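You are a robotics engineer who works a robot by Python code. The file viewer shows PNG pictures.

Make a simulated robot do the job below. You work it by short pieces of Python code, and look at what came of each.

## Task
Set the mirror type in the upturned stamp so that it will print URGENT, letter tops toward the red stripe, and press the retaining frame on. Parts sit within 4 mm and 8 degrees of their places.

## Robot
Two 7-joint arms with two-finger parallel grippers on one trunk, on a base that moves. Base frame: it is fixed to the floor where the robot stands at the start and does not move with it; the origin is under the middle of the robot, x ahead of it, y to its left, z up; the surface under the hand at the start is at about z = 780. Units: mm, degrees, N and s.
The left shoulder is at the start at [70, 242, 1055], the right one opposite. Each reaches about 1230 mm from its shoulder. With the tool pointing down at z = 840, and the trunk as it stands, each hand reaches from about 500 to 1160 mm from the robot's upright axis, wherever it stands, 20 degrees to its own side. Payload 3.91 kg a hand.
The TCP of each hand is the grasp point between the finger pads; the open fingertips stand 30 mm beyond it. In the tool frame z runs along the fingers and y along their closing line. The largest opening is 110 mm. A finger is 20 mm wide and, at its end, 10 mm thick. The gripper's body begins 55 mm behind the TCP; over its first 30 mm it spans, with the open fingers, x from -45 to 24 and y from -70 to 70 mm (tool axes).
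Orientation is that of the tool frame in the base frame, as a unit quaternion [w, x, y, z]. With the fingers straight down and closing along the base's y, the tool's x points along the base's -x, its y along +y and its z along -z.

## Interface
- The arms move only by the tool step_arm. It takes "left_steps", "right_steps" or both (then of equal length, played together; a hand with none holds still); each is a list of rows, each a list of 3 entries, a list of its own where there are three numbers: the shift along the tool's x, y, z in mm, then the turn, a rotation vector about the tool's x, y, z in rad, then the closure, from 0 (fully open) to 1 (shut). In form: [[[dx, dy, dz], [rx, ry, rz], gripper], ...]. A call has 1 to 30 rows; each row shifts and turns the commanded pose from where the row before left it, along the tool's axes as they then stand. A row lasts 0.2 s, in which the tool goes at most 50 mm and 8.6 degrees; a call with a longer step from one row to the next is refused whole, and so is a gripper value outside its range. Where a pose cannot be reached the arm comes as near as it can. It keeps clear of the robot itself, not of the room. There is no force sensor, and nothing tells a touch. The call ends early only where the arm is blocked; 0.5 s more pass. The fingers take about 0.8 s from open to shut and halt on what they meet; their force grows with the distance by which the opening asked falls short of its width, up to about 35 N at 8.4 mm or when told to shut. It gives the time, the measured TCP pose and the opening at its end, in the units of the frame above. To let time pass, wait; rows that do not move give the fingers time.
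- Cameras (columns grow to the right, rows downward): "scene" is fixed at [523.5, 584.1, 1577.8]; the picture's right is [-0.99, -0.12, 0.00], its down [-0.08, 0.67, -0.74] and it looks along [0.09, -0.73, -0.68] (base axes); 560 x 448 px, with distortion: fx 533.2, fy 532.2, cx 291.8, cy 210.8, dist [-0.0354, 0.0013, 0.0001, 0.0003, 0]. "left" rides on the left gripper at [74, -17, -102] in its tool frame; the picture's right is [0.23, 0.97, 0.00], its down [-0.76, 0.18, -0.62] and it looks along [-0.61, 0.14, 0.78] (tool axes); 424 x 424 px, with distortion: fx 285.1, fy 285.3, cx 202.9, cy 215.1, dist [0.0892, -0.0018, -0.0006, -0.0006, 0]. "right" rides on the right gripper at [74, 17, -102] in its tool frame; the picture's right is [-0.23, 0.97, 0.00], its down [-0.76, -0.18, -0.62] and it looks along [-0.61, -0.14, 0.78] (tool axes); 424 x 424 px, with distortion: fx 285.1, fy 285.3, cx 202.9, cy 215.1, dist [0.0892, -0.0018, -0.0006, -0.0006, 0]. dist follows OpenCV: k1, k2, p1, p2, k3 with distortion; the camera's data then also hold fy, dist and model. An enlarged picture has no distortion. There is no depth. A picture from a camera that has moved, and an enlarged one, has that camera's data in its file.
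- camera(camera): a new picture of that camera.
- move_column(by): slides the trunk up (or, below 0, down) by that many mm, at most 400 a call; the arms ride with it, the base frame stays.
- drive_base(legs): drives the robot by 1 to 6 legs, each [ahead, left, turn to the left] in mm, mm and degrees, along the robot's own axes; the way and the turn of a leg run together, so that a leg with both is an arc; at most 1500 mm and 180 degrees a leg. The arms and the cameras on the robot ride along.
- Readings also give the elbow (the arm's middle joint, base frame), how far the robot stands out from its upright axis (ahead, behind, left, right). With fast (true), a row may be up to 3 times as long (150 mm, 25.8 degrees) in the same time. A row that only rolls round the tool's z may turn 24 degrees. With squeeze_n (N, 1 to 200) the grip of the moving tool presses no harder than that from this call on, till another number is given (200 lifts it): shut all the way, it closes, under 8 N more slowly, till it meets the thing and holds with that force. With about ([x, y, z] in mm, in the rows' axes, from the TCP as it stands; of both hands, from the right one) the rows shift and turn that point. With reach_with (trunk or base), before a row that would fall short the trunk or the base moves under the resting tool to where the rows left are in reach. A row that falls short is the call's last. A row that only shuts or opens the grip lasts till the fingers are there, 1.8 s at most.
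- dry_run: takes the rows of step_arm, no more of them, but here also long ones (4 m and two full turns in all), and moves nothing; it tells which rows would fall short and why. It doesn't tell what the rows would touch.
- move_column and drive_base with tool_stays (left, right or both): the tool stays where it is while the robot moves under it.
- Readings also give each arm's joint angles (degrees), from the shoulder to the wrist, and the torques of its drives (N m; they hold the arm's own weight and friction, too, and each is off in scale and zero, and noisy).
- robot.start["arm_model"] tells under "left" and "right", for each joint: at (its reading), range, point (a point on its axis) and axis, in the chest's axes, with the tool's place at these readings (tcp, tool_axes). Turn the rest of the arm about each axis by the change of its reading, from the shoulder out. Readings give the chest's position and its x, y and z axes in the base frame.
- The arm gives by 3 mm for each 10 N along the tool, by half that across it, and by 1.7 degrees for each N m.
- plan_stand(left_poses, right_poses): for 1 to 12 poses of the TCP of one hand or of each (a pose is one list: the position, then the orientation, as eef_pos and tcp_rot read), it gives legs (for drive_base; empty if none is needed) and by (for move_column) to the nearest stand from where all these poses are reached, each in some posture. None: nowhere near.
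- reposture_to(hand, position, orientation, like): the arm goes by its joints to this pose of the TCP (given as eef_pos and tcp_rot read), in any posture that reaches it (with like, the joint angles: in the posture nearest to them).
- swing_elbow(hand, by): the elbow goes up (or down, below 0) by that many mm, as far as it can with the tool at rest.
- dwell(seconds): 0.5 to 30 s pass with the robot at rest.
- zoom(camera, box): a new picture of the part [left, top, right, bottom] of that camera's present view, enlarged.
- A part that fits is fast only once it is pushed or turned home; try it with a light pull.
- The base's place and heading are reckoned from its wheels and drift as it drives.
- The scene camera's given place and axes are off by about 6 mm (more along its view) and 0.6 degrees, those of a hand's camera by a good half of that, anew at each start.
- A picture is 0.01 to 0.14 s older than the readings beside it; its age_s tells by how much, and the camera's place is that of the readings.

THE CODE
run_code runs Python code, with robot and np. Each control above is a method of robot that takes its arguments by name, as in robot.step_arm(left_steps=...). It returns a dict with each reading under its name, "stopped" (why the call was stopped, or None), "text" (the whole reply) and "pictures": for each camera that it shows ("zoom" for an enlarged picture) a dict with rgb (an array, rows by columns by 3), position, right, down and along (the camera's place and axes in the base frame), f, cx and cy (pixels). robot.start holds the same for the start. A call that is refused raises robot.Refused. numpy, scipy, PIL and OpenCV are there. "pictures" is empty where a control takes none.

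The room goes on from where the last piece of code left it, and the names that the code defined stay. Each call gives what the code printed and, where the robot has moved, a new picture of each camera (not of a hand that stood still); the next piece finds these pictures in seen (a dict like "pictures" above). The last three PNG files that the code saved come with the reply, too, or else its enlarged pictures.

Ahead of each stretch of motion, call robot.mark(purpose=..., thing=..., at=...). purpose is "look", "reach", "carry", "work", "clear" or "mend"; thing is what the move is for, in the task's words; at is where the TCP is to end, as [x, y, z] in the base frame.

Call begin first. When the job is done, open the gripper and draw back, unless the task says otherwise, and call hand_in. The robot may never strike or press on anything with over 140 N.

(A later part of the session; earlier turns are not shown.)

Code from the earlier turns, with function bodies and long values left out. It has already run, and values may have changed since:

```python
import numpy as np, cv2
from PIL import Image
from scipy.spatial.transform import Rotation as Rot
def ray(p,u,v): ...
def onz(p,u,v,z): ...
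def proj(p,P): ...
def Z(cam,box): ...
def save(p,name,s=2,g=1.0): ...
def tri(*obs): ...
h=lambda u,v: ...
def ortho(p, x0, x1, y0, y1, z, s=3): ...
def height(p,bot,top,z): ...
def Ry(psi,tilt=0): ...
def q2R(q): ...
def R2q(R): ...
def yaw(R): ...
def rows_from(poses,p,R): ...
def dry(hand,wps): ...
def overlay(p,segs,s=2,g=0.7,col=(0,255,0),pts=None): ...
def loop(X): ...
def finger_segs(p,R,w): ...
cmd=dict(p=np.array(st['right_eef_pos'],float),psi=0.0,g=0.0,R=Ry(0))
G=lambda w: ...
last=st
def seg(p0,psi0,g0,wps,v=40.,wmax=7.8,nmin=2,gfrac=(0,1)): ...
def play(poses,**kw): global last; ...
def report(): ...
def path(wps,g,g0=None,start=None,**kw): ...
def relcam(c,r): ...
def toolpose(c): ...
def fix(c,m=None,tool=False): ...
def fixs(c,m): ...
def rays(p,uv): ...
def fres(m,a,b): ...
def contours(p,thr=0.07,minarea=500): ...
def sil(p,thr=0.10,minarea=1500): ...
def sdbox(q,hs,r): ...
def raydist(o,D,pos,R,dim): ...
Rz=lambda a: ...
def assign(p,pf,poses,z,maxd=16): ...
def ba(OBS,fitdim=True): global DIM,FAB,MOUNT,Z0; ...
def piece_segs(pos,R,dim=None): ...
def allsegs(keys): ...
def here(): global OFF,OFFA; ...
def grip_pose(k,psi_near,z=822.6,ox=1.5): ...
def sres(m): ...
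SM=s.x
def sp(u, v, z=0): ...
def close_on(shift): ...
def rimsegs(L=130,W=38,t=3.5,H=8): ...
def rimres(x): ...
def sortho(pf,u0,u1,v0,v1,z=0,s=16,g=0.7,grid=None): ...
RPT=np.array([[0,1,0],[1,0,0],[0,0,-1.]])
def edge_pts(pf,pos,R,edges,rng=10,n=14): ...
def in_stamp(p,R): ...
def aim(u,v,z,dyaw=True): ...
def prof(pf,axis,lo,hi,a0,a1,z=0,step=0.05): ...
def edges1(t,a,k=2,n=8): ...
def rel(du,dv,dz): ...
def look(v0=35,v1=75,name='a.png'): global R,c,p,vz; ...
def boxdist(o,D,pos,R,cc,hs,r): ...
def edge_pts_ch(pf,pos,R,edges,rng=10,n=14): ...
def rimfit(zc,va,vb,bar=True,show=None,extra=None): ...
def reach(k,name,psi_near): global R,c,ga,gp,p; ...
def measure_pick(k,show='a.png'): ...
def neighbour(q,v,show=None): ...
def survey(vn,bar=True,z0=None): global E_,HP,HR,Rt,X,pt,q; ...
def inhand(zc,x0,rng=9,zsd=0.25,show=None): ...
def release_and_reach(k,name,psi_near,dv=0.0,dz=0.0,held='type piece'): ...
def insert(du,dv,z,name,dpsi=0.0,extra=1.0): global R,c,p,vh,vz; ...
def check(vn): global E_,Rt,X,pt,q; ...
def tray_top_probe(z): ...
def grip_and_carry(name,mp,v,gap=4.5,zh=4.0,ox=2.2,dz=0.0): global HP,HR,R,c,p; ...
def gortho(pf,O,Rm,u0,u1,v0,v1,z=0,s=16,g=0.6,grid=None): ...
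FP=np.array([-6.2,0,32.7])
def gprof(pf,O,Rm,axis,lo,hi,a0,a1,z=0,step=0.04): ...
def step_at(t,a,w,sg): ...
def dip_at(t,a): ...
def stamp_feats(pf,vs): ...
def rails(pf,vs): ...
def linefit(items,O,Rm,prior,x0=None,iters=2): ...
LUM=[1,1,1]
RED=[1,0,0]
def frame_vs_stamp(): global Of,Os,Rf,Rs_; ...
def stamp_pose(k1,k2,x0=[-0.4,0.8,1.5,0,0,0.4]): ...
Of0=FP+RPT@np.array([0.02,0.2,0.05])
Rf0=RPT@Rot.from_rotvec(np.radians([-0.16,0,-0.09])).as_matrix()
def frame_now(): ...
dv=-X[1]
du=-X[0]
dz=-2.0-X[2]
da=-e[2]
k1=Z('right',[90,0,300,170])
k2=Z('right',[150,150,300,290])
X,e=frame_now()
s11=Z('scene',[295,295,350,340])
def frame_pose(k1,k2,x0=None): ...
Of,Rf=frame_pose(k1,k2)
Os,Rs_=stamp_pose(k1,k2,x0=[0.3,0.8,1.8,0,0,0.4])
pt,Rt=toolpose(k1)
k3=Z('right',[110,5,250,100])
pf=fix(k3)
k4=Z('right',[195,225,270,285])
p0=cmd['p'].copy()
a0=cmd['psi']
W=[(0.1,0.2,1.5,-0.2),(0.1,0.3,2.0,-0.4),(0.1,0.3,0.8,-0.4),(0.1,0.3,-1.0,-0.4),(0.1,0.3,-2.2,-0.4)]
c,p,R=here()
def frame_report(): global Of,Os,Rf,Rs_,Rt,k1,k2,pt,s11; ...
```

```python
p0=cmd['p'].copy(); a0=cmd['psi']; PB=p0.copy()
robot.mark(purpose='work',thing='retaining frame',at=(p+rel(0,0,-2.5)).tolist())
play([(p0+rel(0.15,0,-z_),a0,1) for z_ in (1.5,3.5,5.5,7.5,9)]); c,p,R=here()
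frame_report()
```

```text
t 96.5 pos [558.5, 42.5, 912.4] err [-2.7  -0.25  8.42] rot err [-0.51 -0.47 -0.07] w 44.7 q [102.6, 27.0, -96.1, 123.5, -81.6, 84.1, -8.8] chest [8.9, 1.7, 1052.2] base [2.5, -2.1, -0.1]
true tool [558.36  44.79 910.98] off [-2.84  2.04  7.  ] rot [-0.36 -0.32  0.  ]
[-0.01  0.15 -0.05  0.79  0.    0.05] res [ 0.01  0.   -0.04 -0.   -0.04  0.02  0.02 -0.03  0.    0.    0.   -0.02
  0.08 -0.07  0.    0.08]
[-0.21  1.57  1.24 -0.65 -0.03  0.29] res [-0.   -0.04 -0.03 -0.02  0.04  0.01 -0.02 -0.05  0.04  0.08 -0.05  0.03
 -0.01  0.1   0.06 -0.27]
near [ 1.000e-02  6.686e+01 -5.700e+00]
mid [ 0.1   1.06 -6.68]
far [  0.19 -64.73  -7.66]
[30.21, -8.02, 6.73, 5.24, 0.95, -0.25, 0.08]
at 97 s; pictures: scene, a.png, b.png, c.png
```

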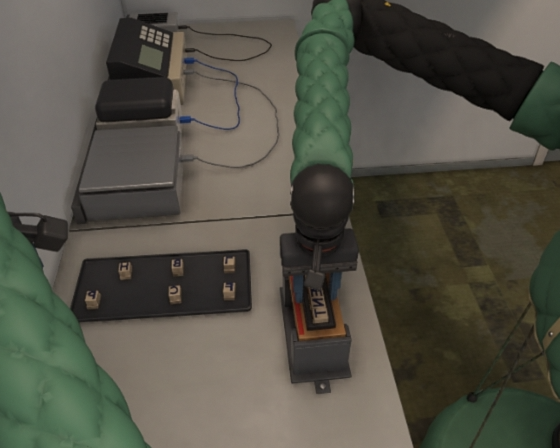

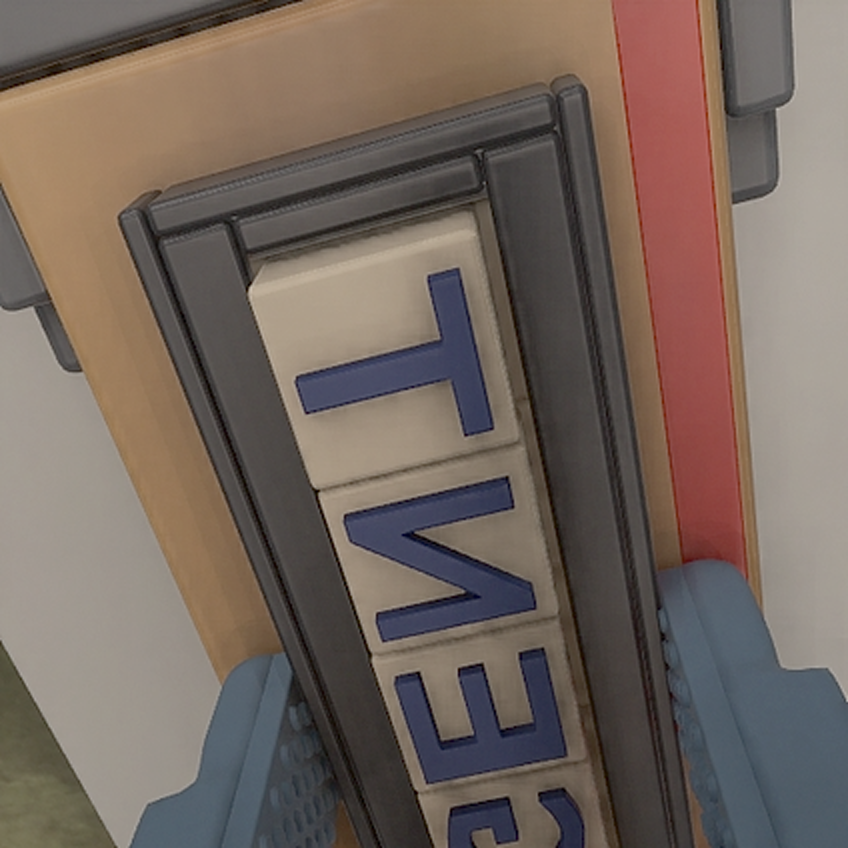

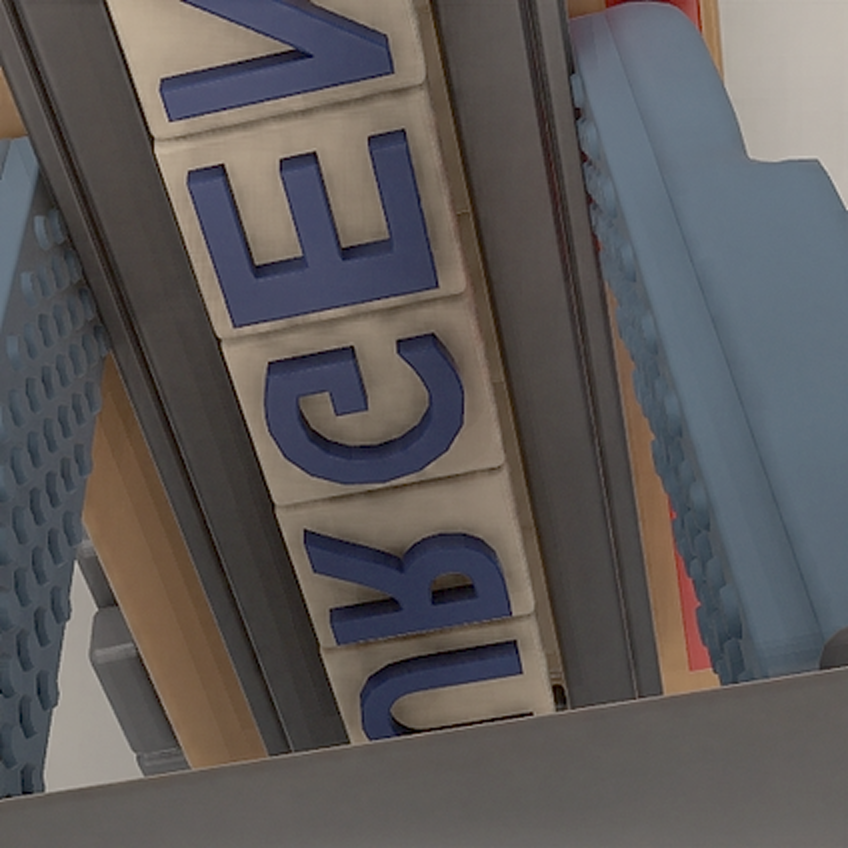

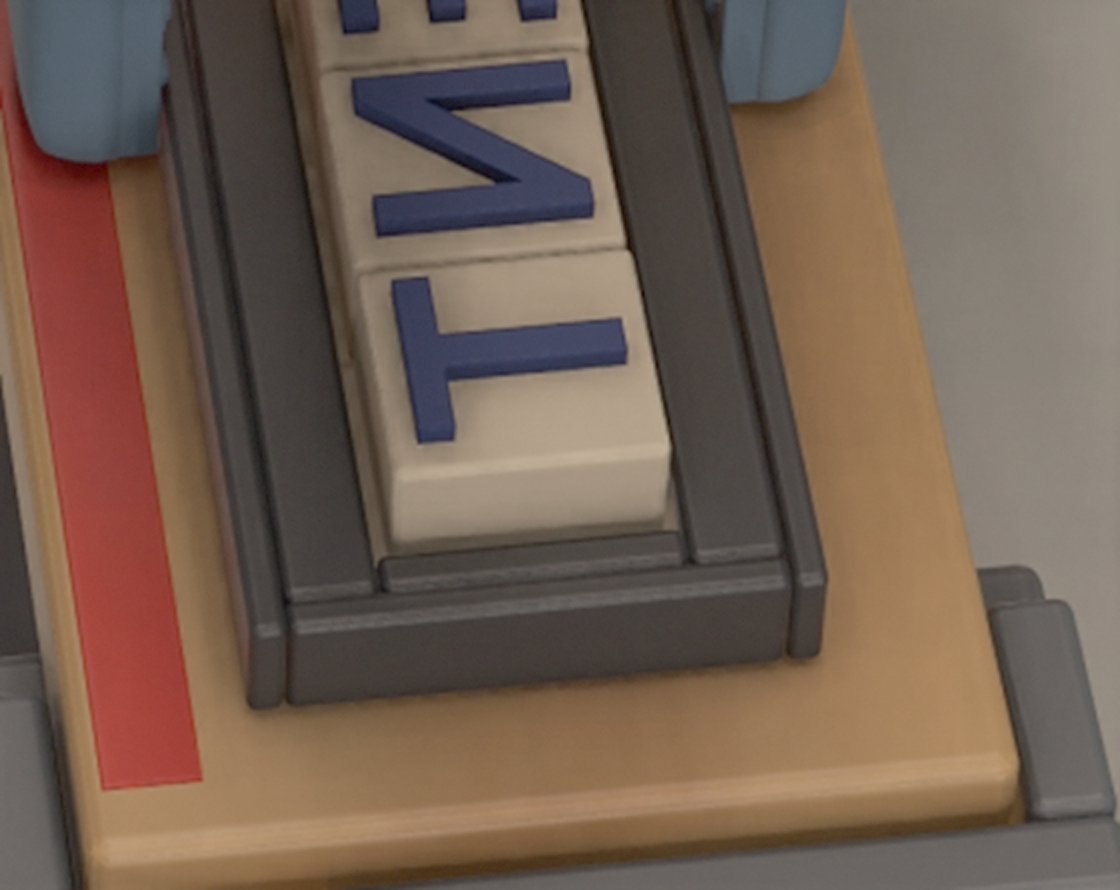

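```python
sA=s11; kA=k1; p0=cmd['p'].copy(); a0=cmd['psi']
play([(p0+rel(0.2*i,-0.1*i,-z_),a0,1) for i,z_ in enumerate((2,4,6),1)]); c,p,R=here()
frame_report()
d=np.abs(sA['rgb'].astype(int)-s11['rgb'].astype(int)).sum(2); save(np.clip(d*3,0,255).astype(np.uint8),'b.png',2)
```

```text
t 97.3 pos [558.7, 42.4, 912.2] err [-3.16 -0.2  14.22] rot err [-0.16 -0.02 -0.07] w 44.8 q [102.3, 27.1, -96.0, 123.2, -81.4, 84.0, -9.1] chest [7.3, 0.8, 1051.3] base [2.5, -2.1, -0.1]
true tool [559.19  43.84 910.83] off [-2.66  1.24 12.85] rot [-0.1  -0.02 -0.03]
[-0.06  0.13  0.1   0.46  0.    0.04] res [ 0.03 -0.01 -0.05 -0.04 -0.04  0.02  0.02 -0.01 -0.01 -0.01  0.03 -0.
  0.08 -0.08  0.    0.08]
[ 0.28  0.69  0.92 -0.03 -0.03  0.37] res [-0.03 -0.   -0.05 -0.01  0.04 -0.   -0.01  0.    0.04  0.03  0.06  0.1
 -0.02 -0.06 -0.14  0.03]
near [ 0.07 66.72 -6.15]
mid [ 0.02  0.92 -6.42]
far [-3.000e-02 -6.488e+01 -6.680e+00]
[24.82, -8.19, 0.19, 2.53, -0.8, -0.65, -0.03]
at 97 s; pictures: scene, a.png, c.png, b.png
```

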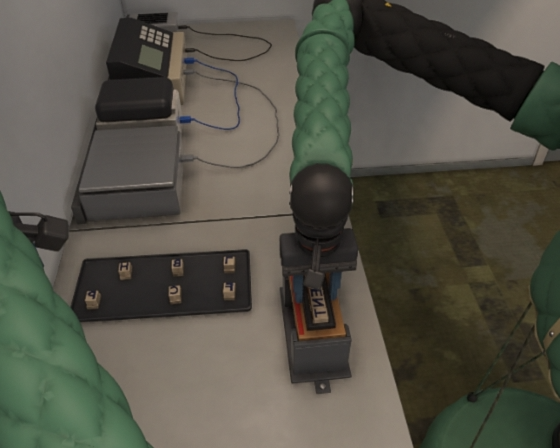

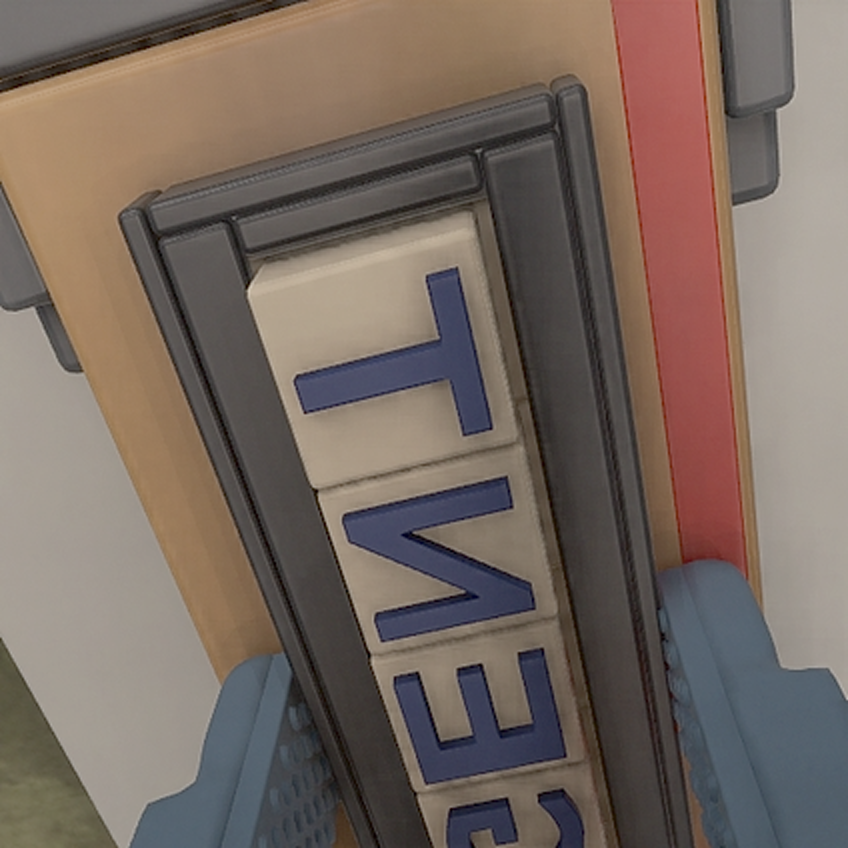

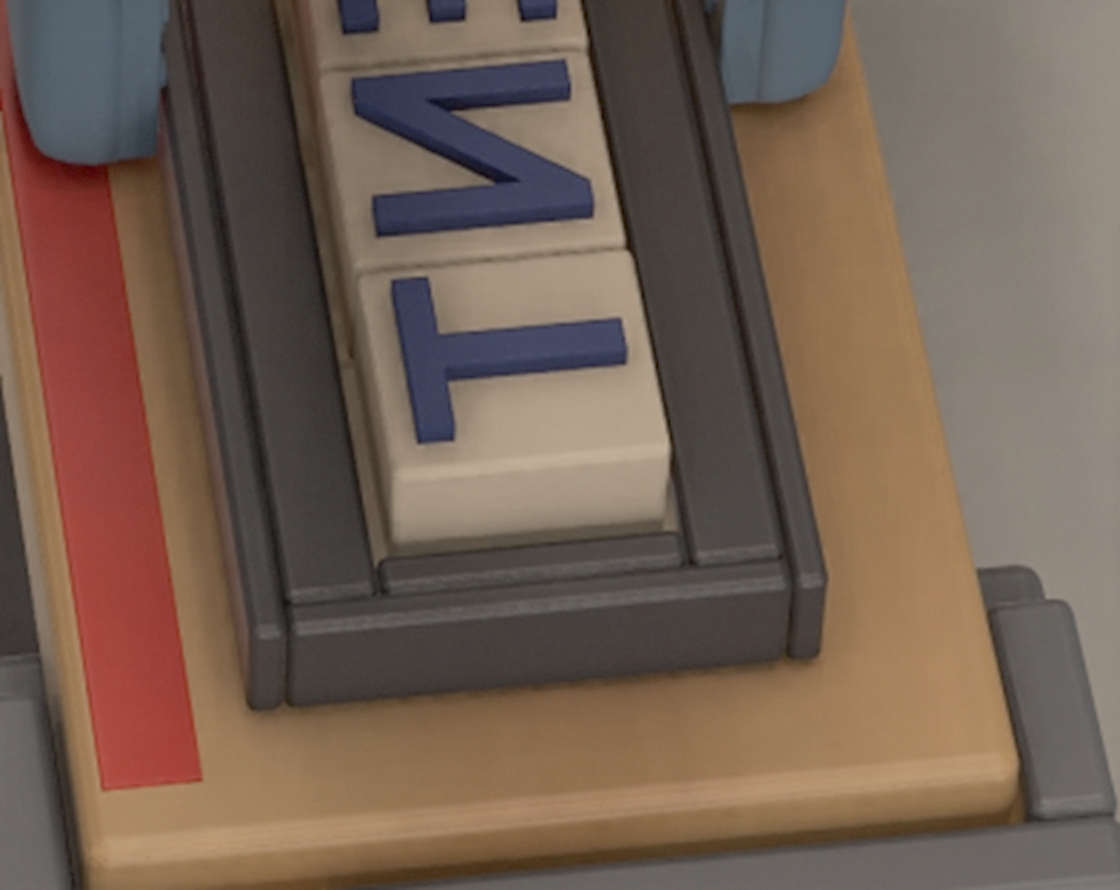

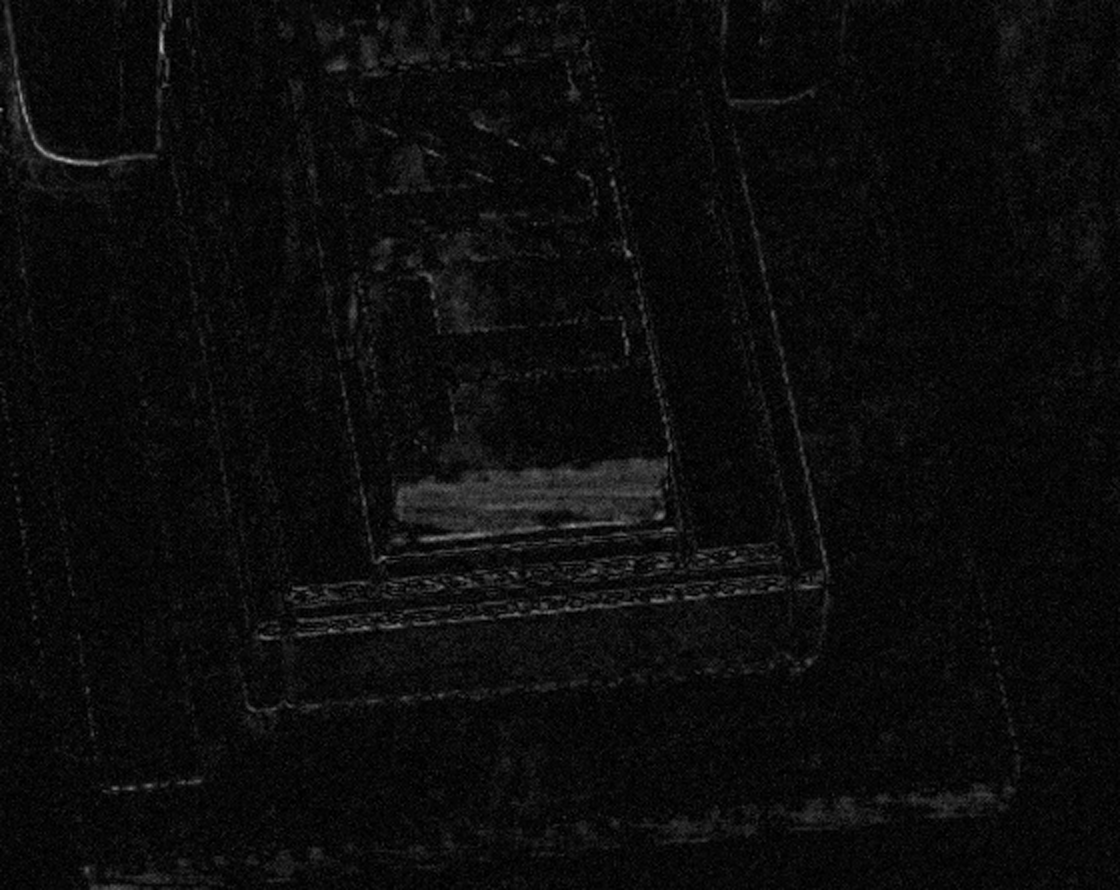

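```python
sA=s11; p0=cmd['p'].copy(); a0=cmd['psi']; t=PB+rel(0.35,0.1,2.3)
robot.mark(purpose='work',thing='retaining frame',at=(p+[0,0,3]).tolist())
play([(p0+(t-p0)*f,a0,1) for f in (0.25,0.55,0.8,0.93,1.0)]); c,p,R=here()
frame_report()
d=np.abs(sA['rgb'].astype(int)-s11['rgb'].astype(int)).sum(2); save(np.clip(d*3,0,255).astype(np.uint8),'b.png',2)
```

```text
t 98.8 pos [560.2, 43.8, 915.0] err [-1.17  0.9  -0.28] rot err [-0.09  0.07 -0.16] w 44.7 q [102.6, 27.2, -95.5, 123.4, -81.0, 84.2, -8.9] chest [11.7, 0.5, 1051.9] base [2.5, -2.1, -0.1]
true tool [559.52  44.08 915.73] off [-1.85  1.19  0.45] rot [-0.02 -0.05 -0.12]
[-0.04  0.11  0.18  0.38  0.    0.03] res [-0.    0.   -0.04 -0.03 -0.07  0.02  0.02  0.01 -0.   -0.    0.    0.01
  0.09 -0.05 -0.01  0.07]
[ 0.71  0.88  5.58  0.19 -0.01  0.22] res [-0.02 -0.04 -0.01 -0.02  0.03  0.03  0.03  0.02  0.   -0.01  0.05  0.13
 -0.08 -0.11 -0.15  1.44]
near [-2.000e-02  6.668e+01 -6.110e+00]
mid [-0.01  0.88 -6.11]
far [ -0.   -64.92  -6.11]
[42.77, -6.86, 18.6, 1.39, 0.2, -0.16, -0.01]
at 99 s; pictures: scene, right, a.png, c.png, b.png
```

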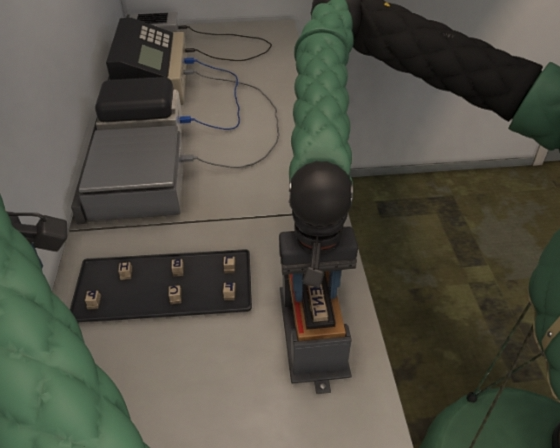

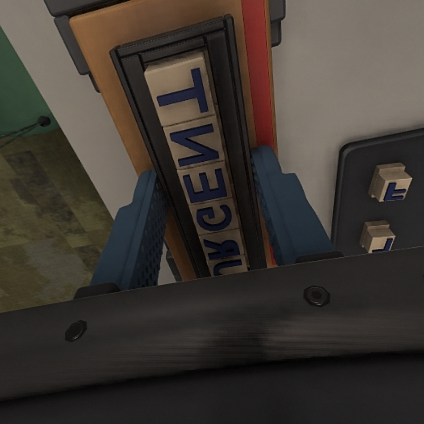

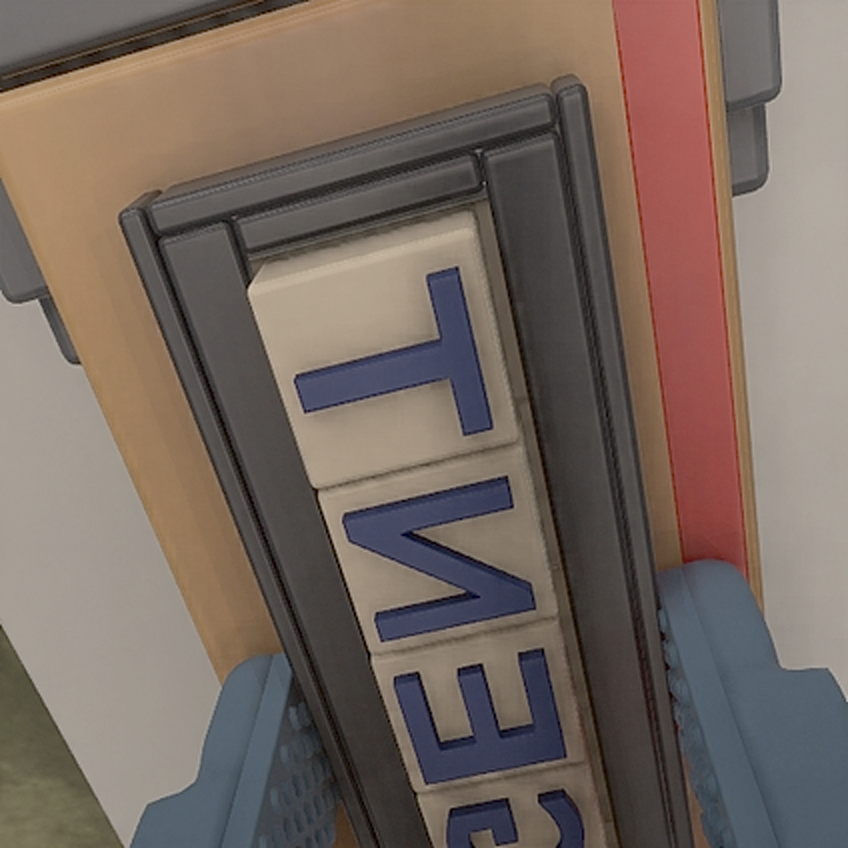

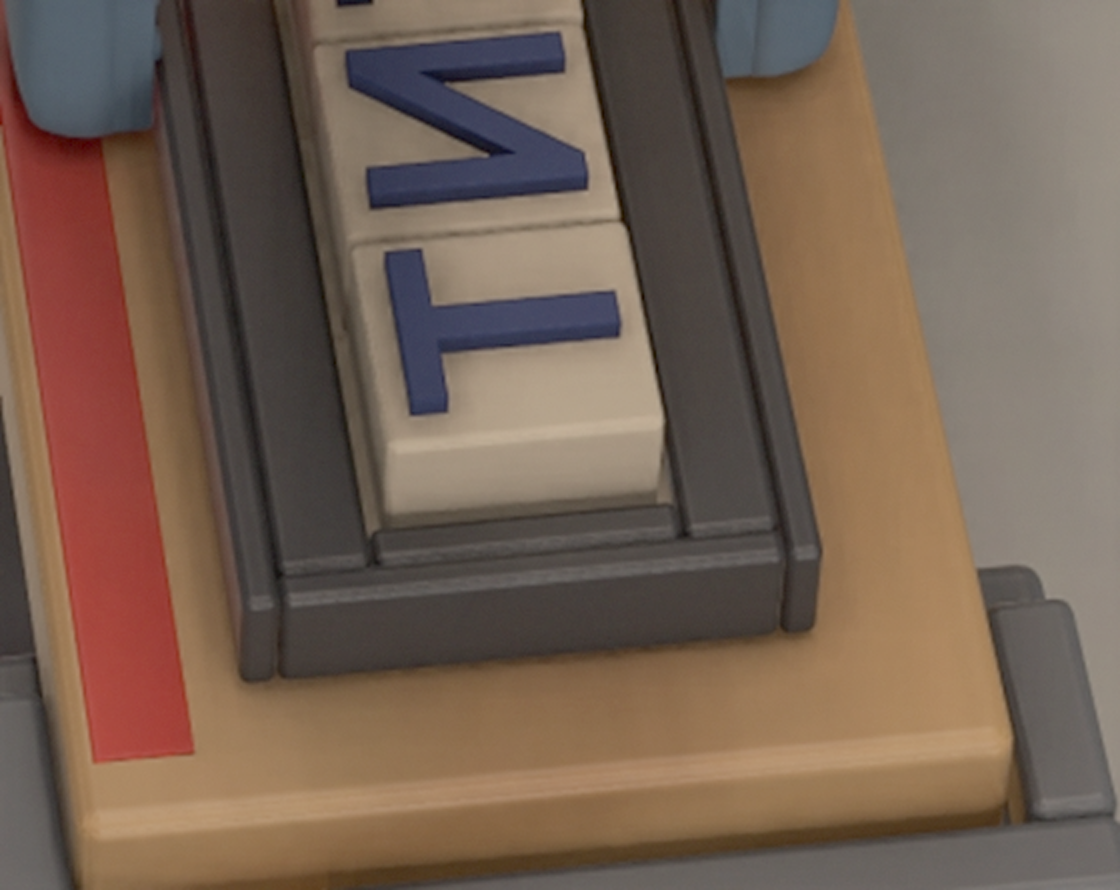

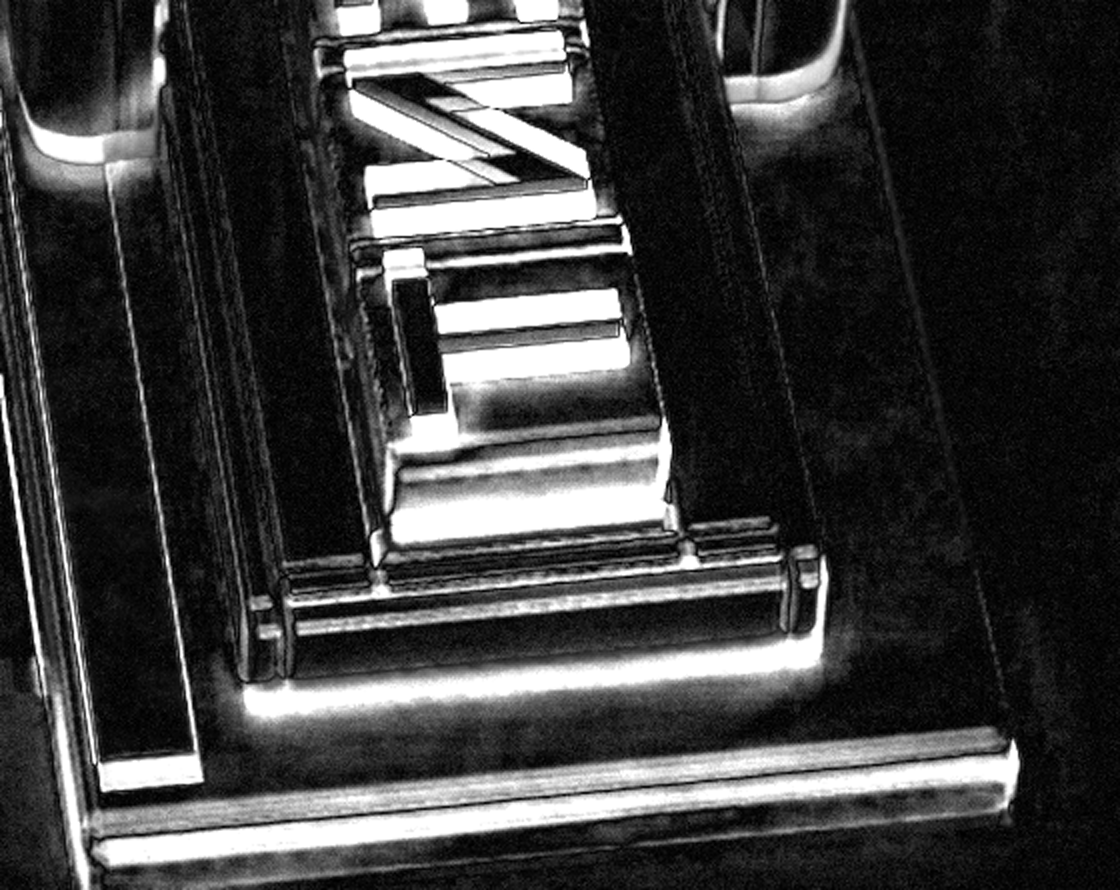

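```python
p0=cmd['p'].copy(); a0=cmd['psi']; t=p0+rel(0,0,-4.8)
robot.mark(purpose='carry',thing='stamp with its frame',at=(p+[0,0,-3.7]).tolist())
play([(p0+(t-p0)*f,a0,1) for f in (0.4,0.8,1.0)])
p0=cmd['p'].copy(); end=p0+[60,-150,130]
robot.mark(purpose='clear',thing='retaining frame',at=end.tolist())
g=G(64)
play([(p0,a0,g)]+path([(p0+[0,0,45],a0),(p0+[15,-40,105],a0),(end,a0)],g,v=38,start=(p0,a0)),squeeze_n=200)
sf=Z('scene',[275,250,370,345]); save(sf,'a.png',2,0.7)
o=sortho(fixs(sf,SM),-45,45,-90,90,z=14,s=6); o=np.rot90(o); Image.fromarray(np.vstack([o,o[:,::-1]])).save('b.png')
save(Z('scene',[65,230,365,410]),'c.png',2,0.8)
```

```text
t 99.5 pos [560.0, 43.6, 912.3] err [-1.37  0.7   1.82] rot err [-0.18  0.14 -0.16] w 44.7 q [102.3, 27.0, -95.7, 123.4, -81.4, 84.1, -8.7] chest [11.3, 0.3, 1052.0] base [2.5, -2.1, -0.1]
t 102.2 pos [620.1, -106.5, 1041.3] err [-1.27  0.6   0.82] rot err [-0.18  0.14 -0.16] w 63.6 q [108.9, 43.1, -90.0, 120.2, -72.0, 94.2, -26.4] chest [11.1, 1.0, 1052.9] base [2.5, -2.1, -0.1]
at 102 s; pictures: scene, right, a.png, b.png, c.png
```

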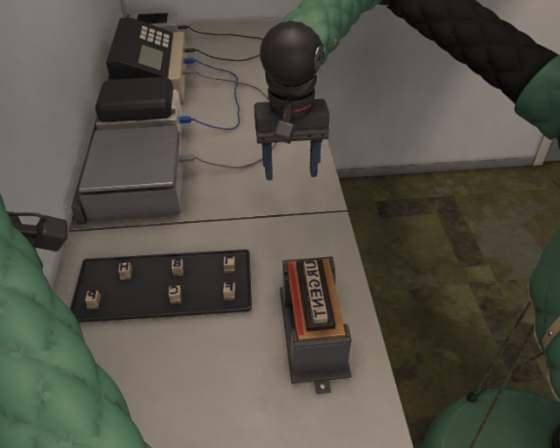

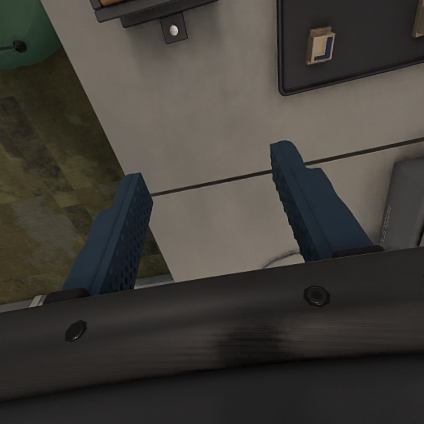

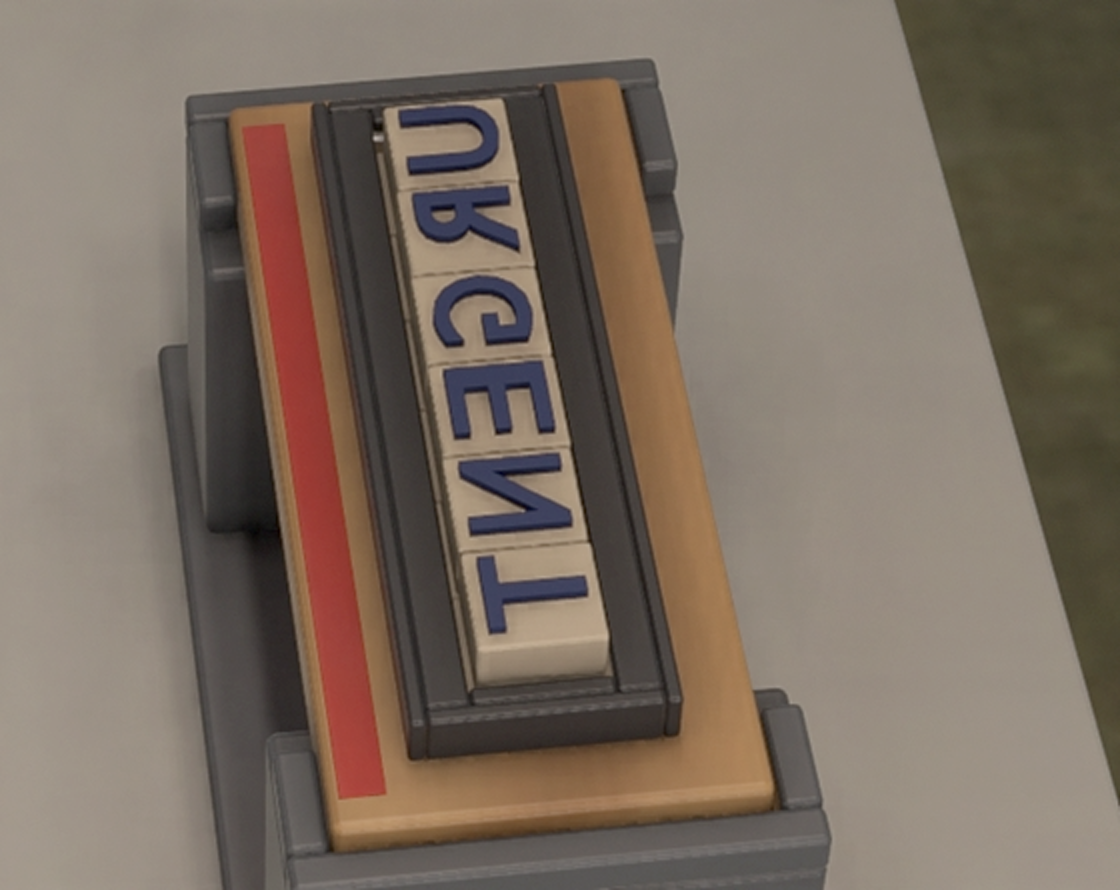

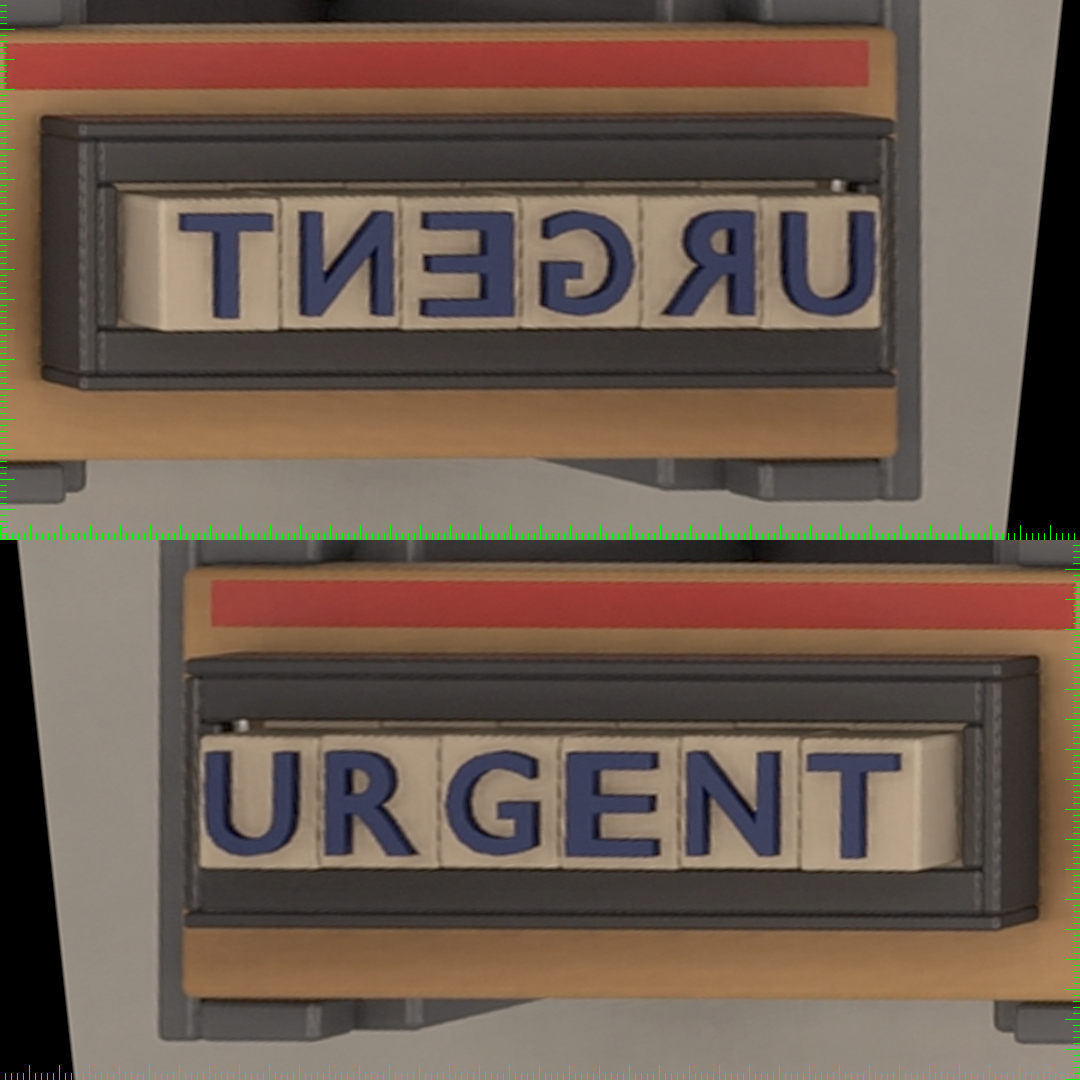

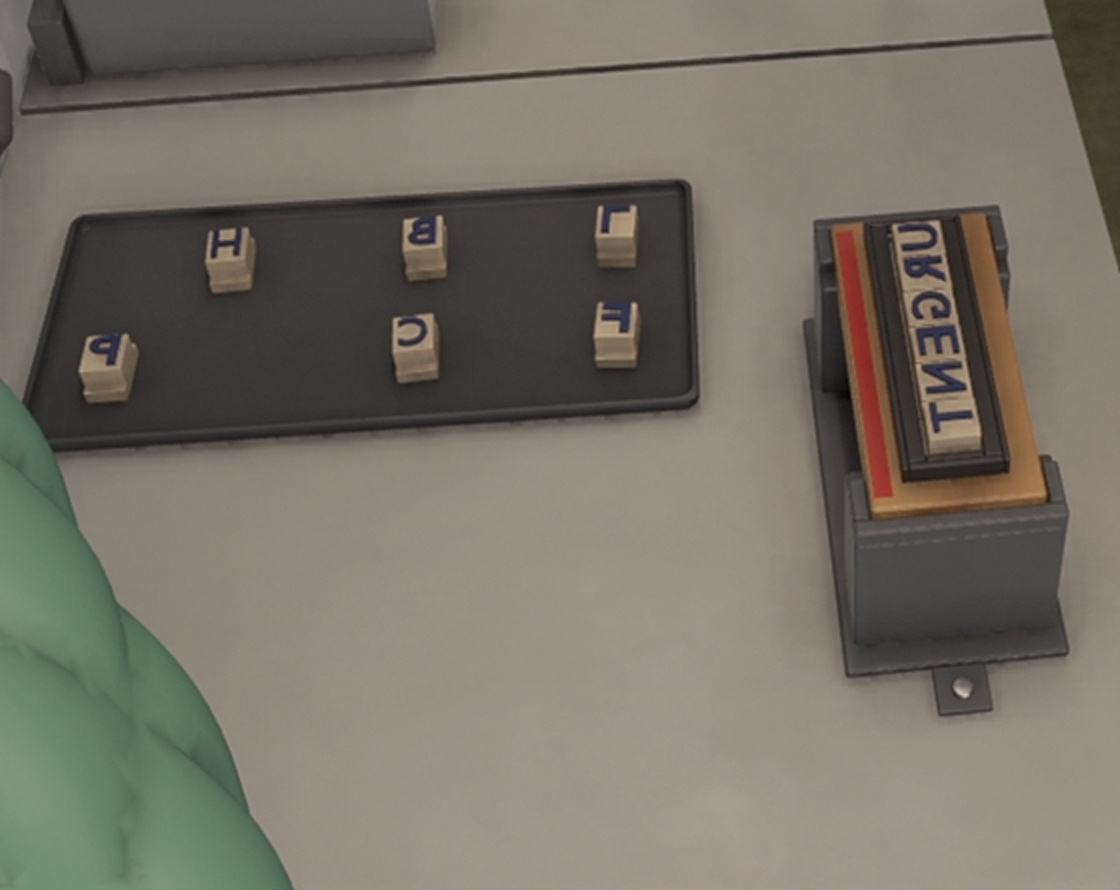

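Request:
hand_in()

```text
Handed in.
```

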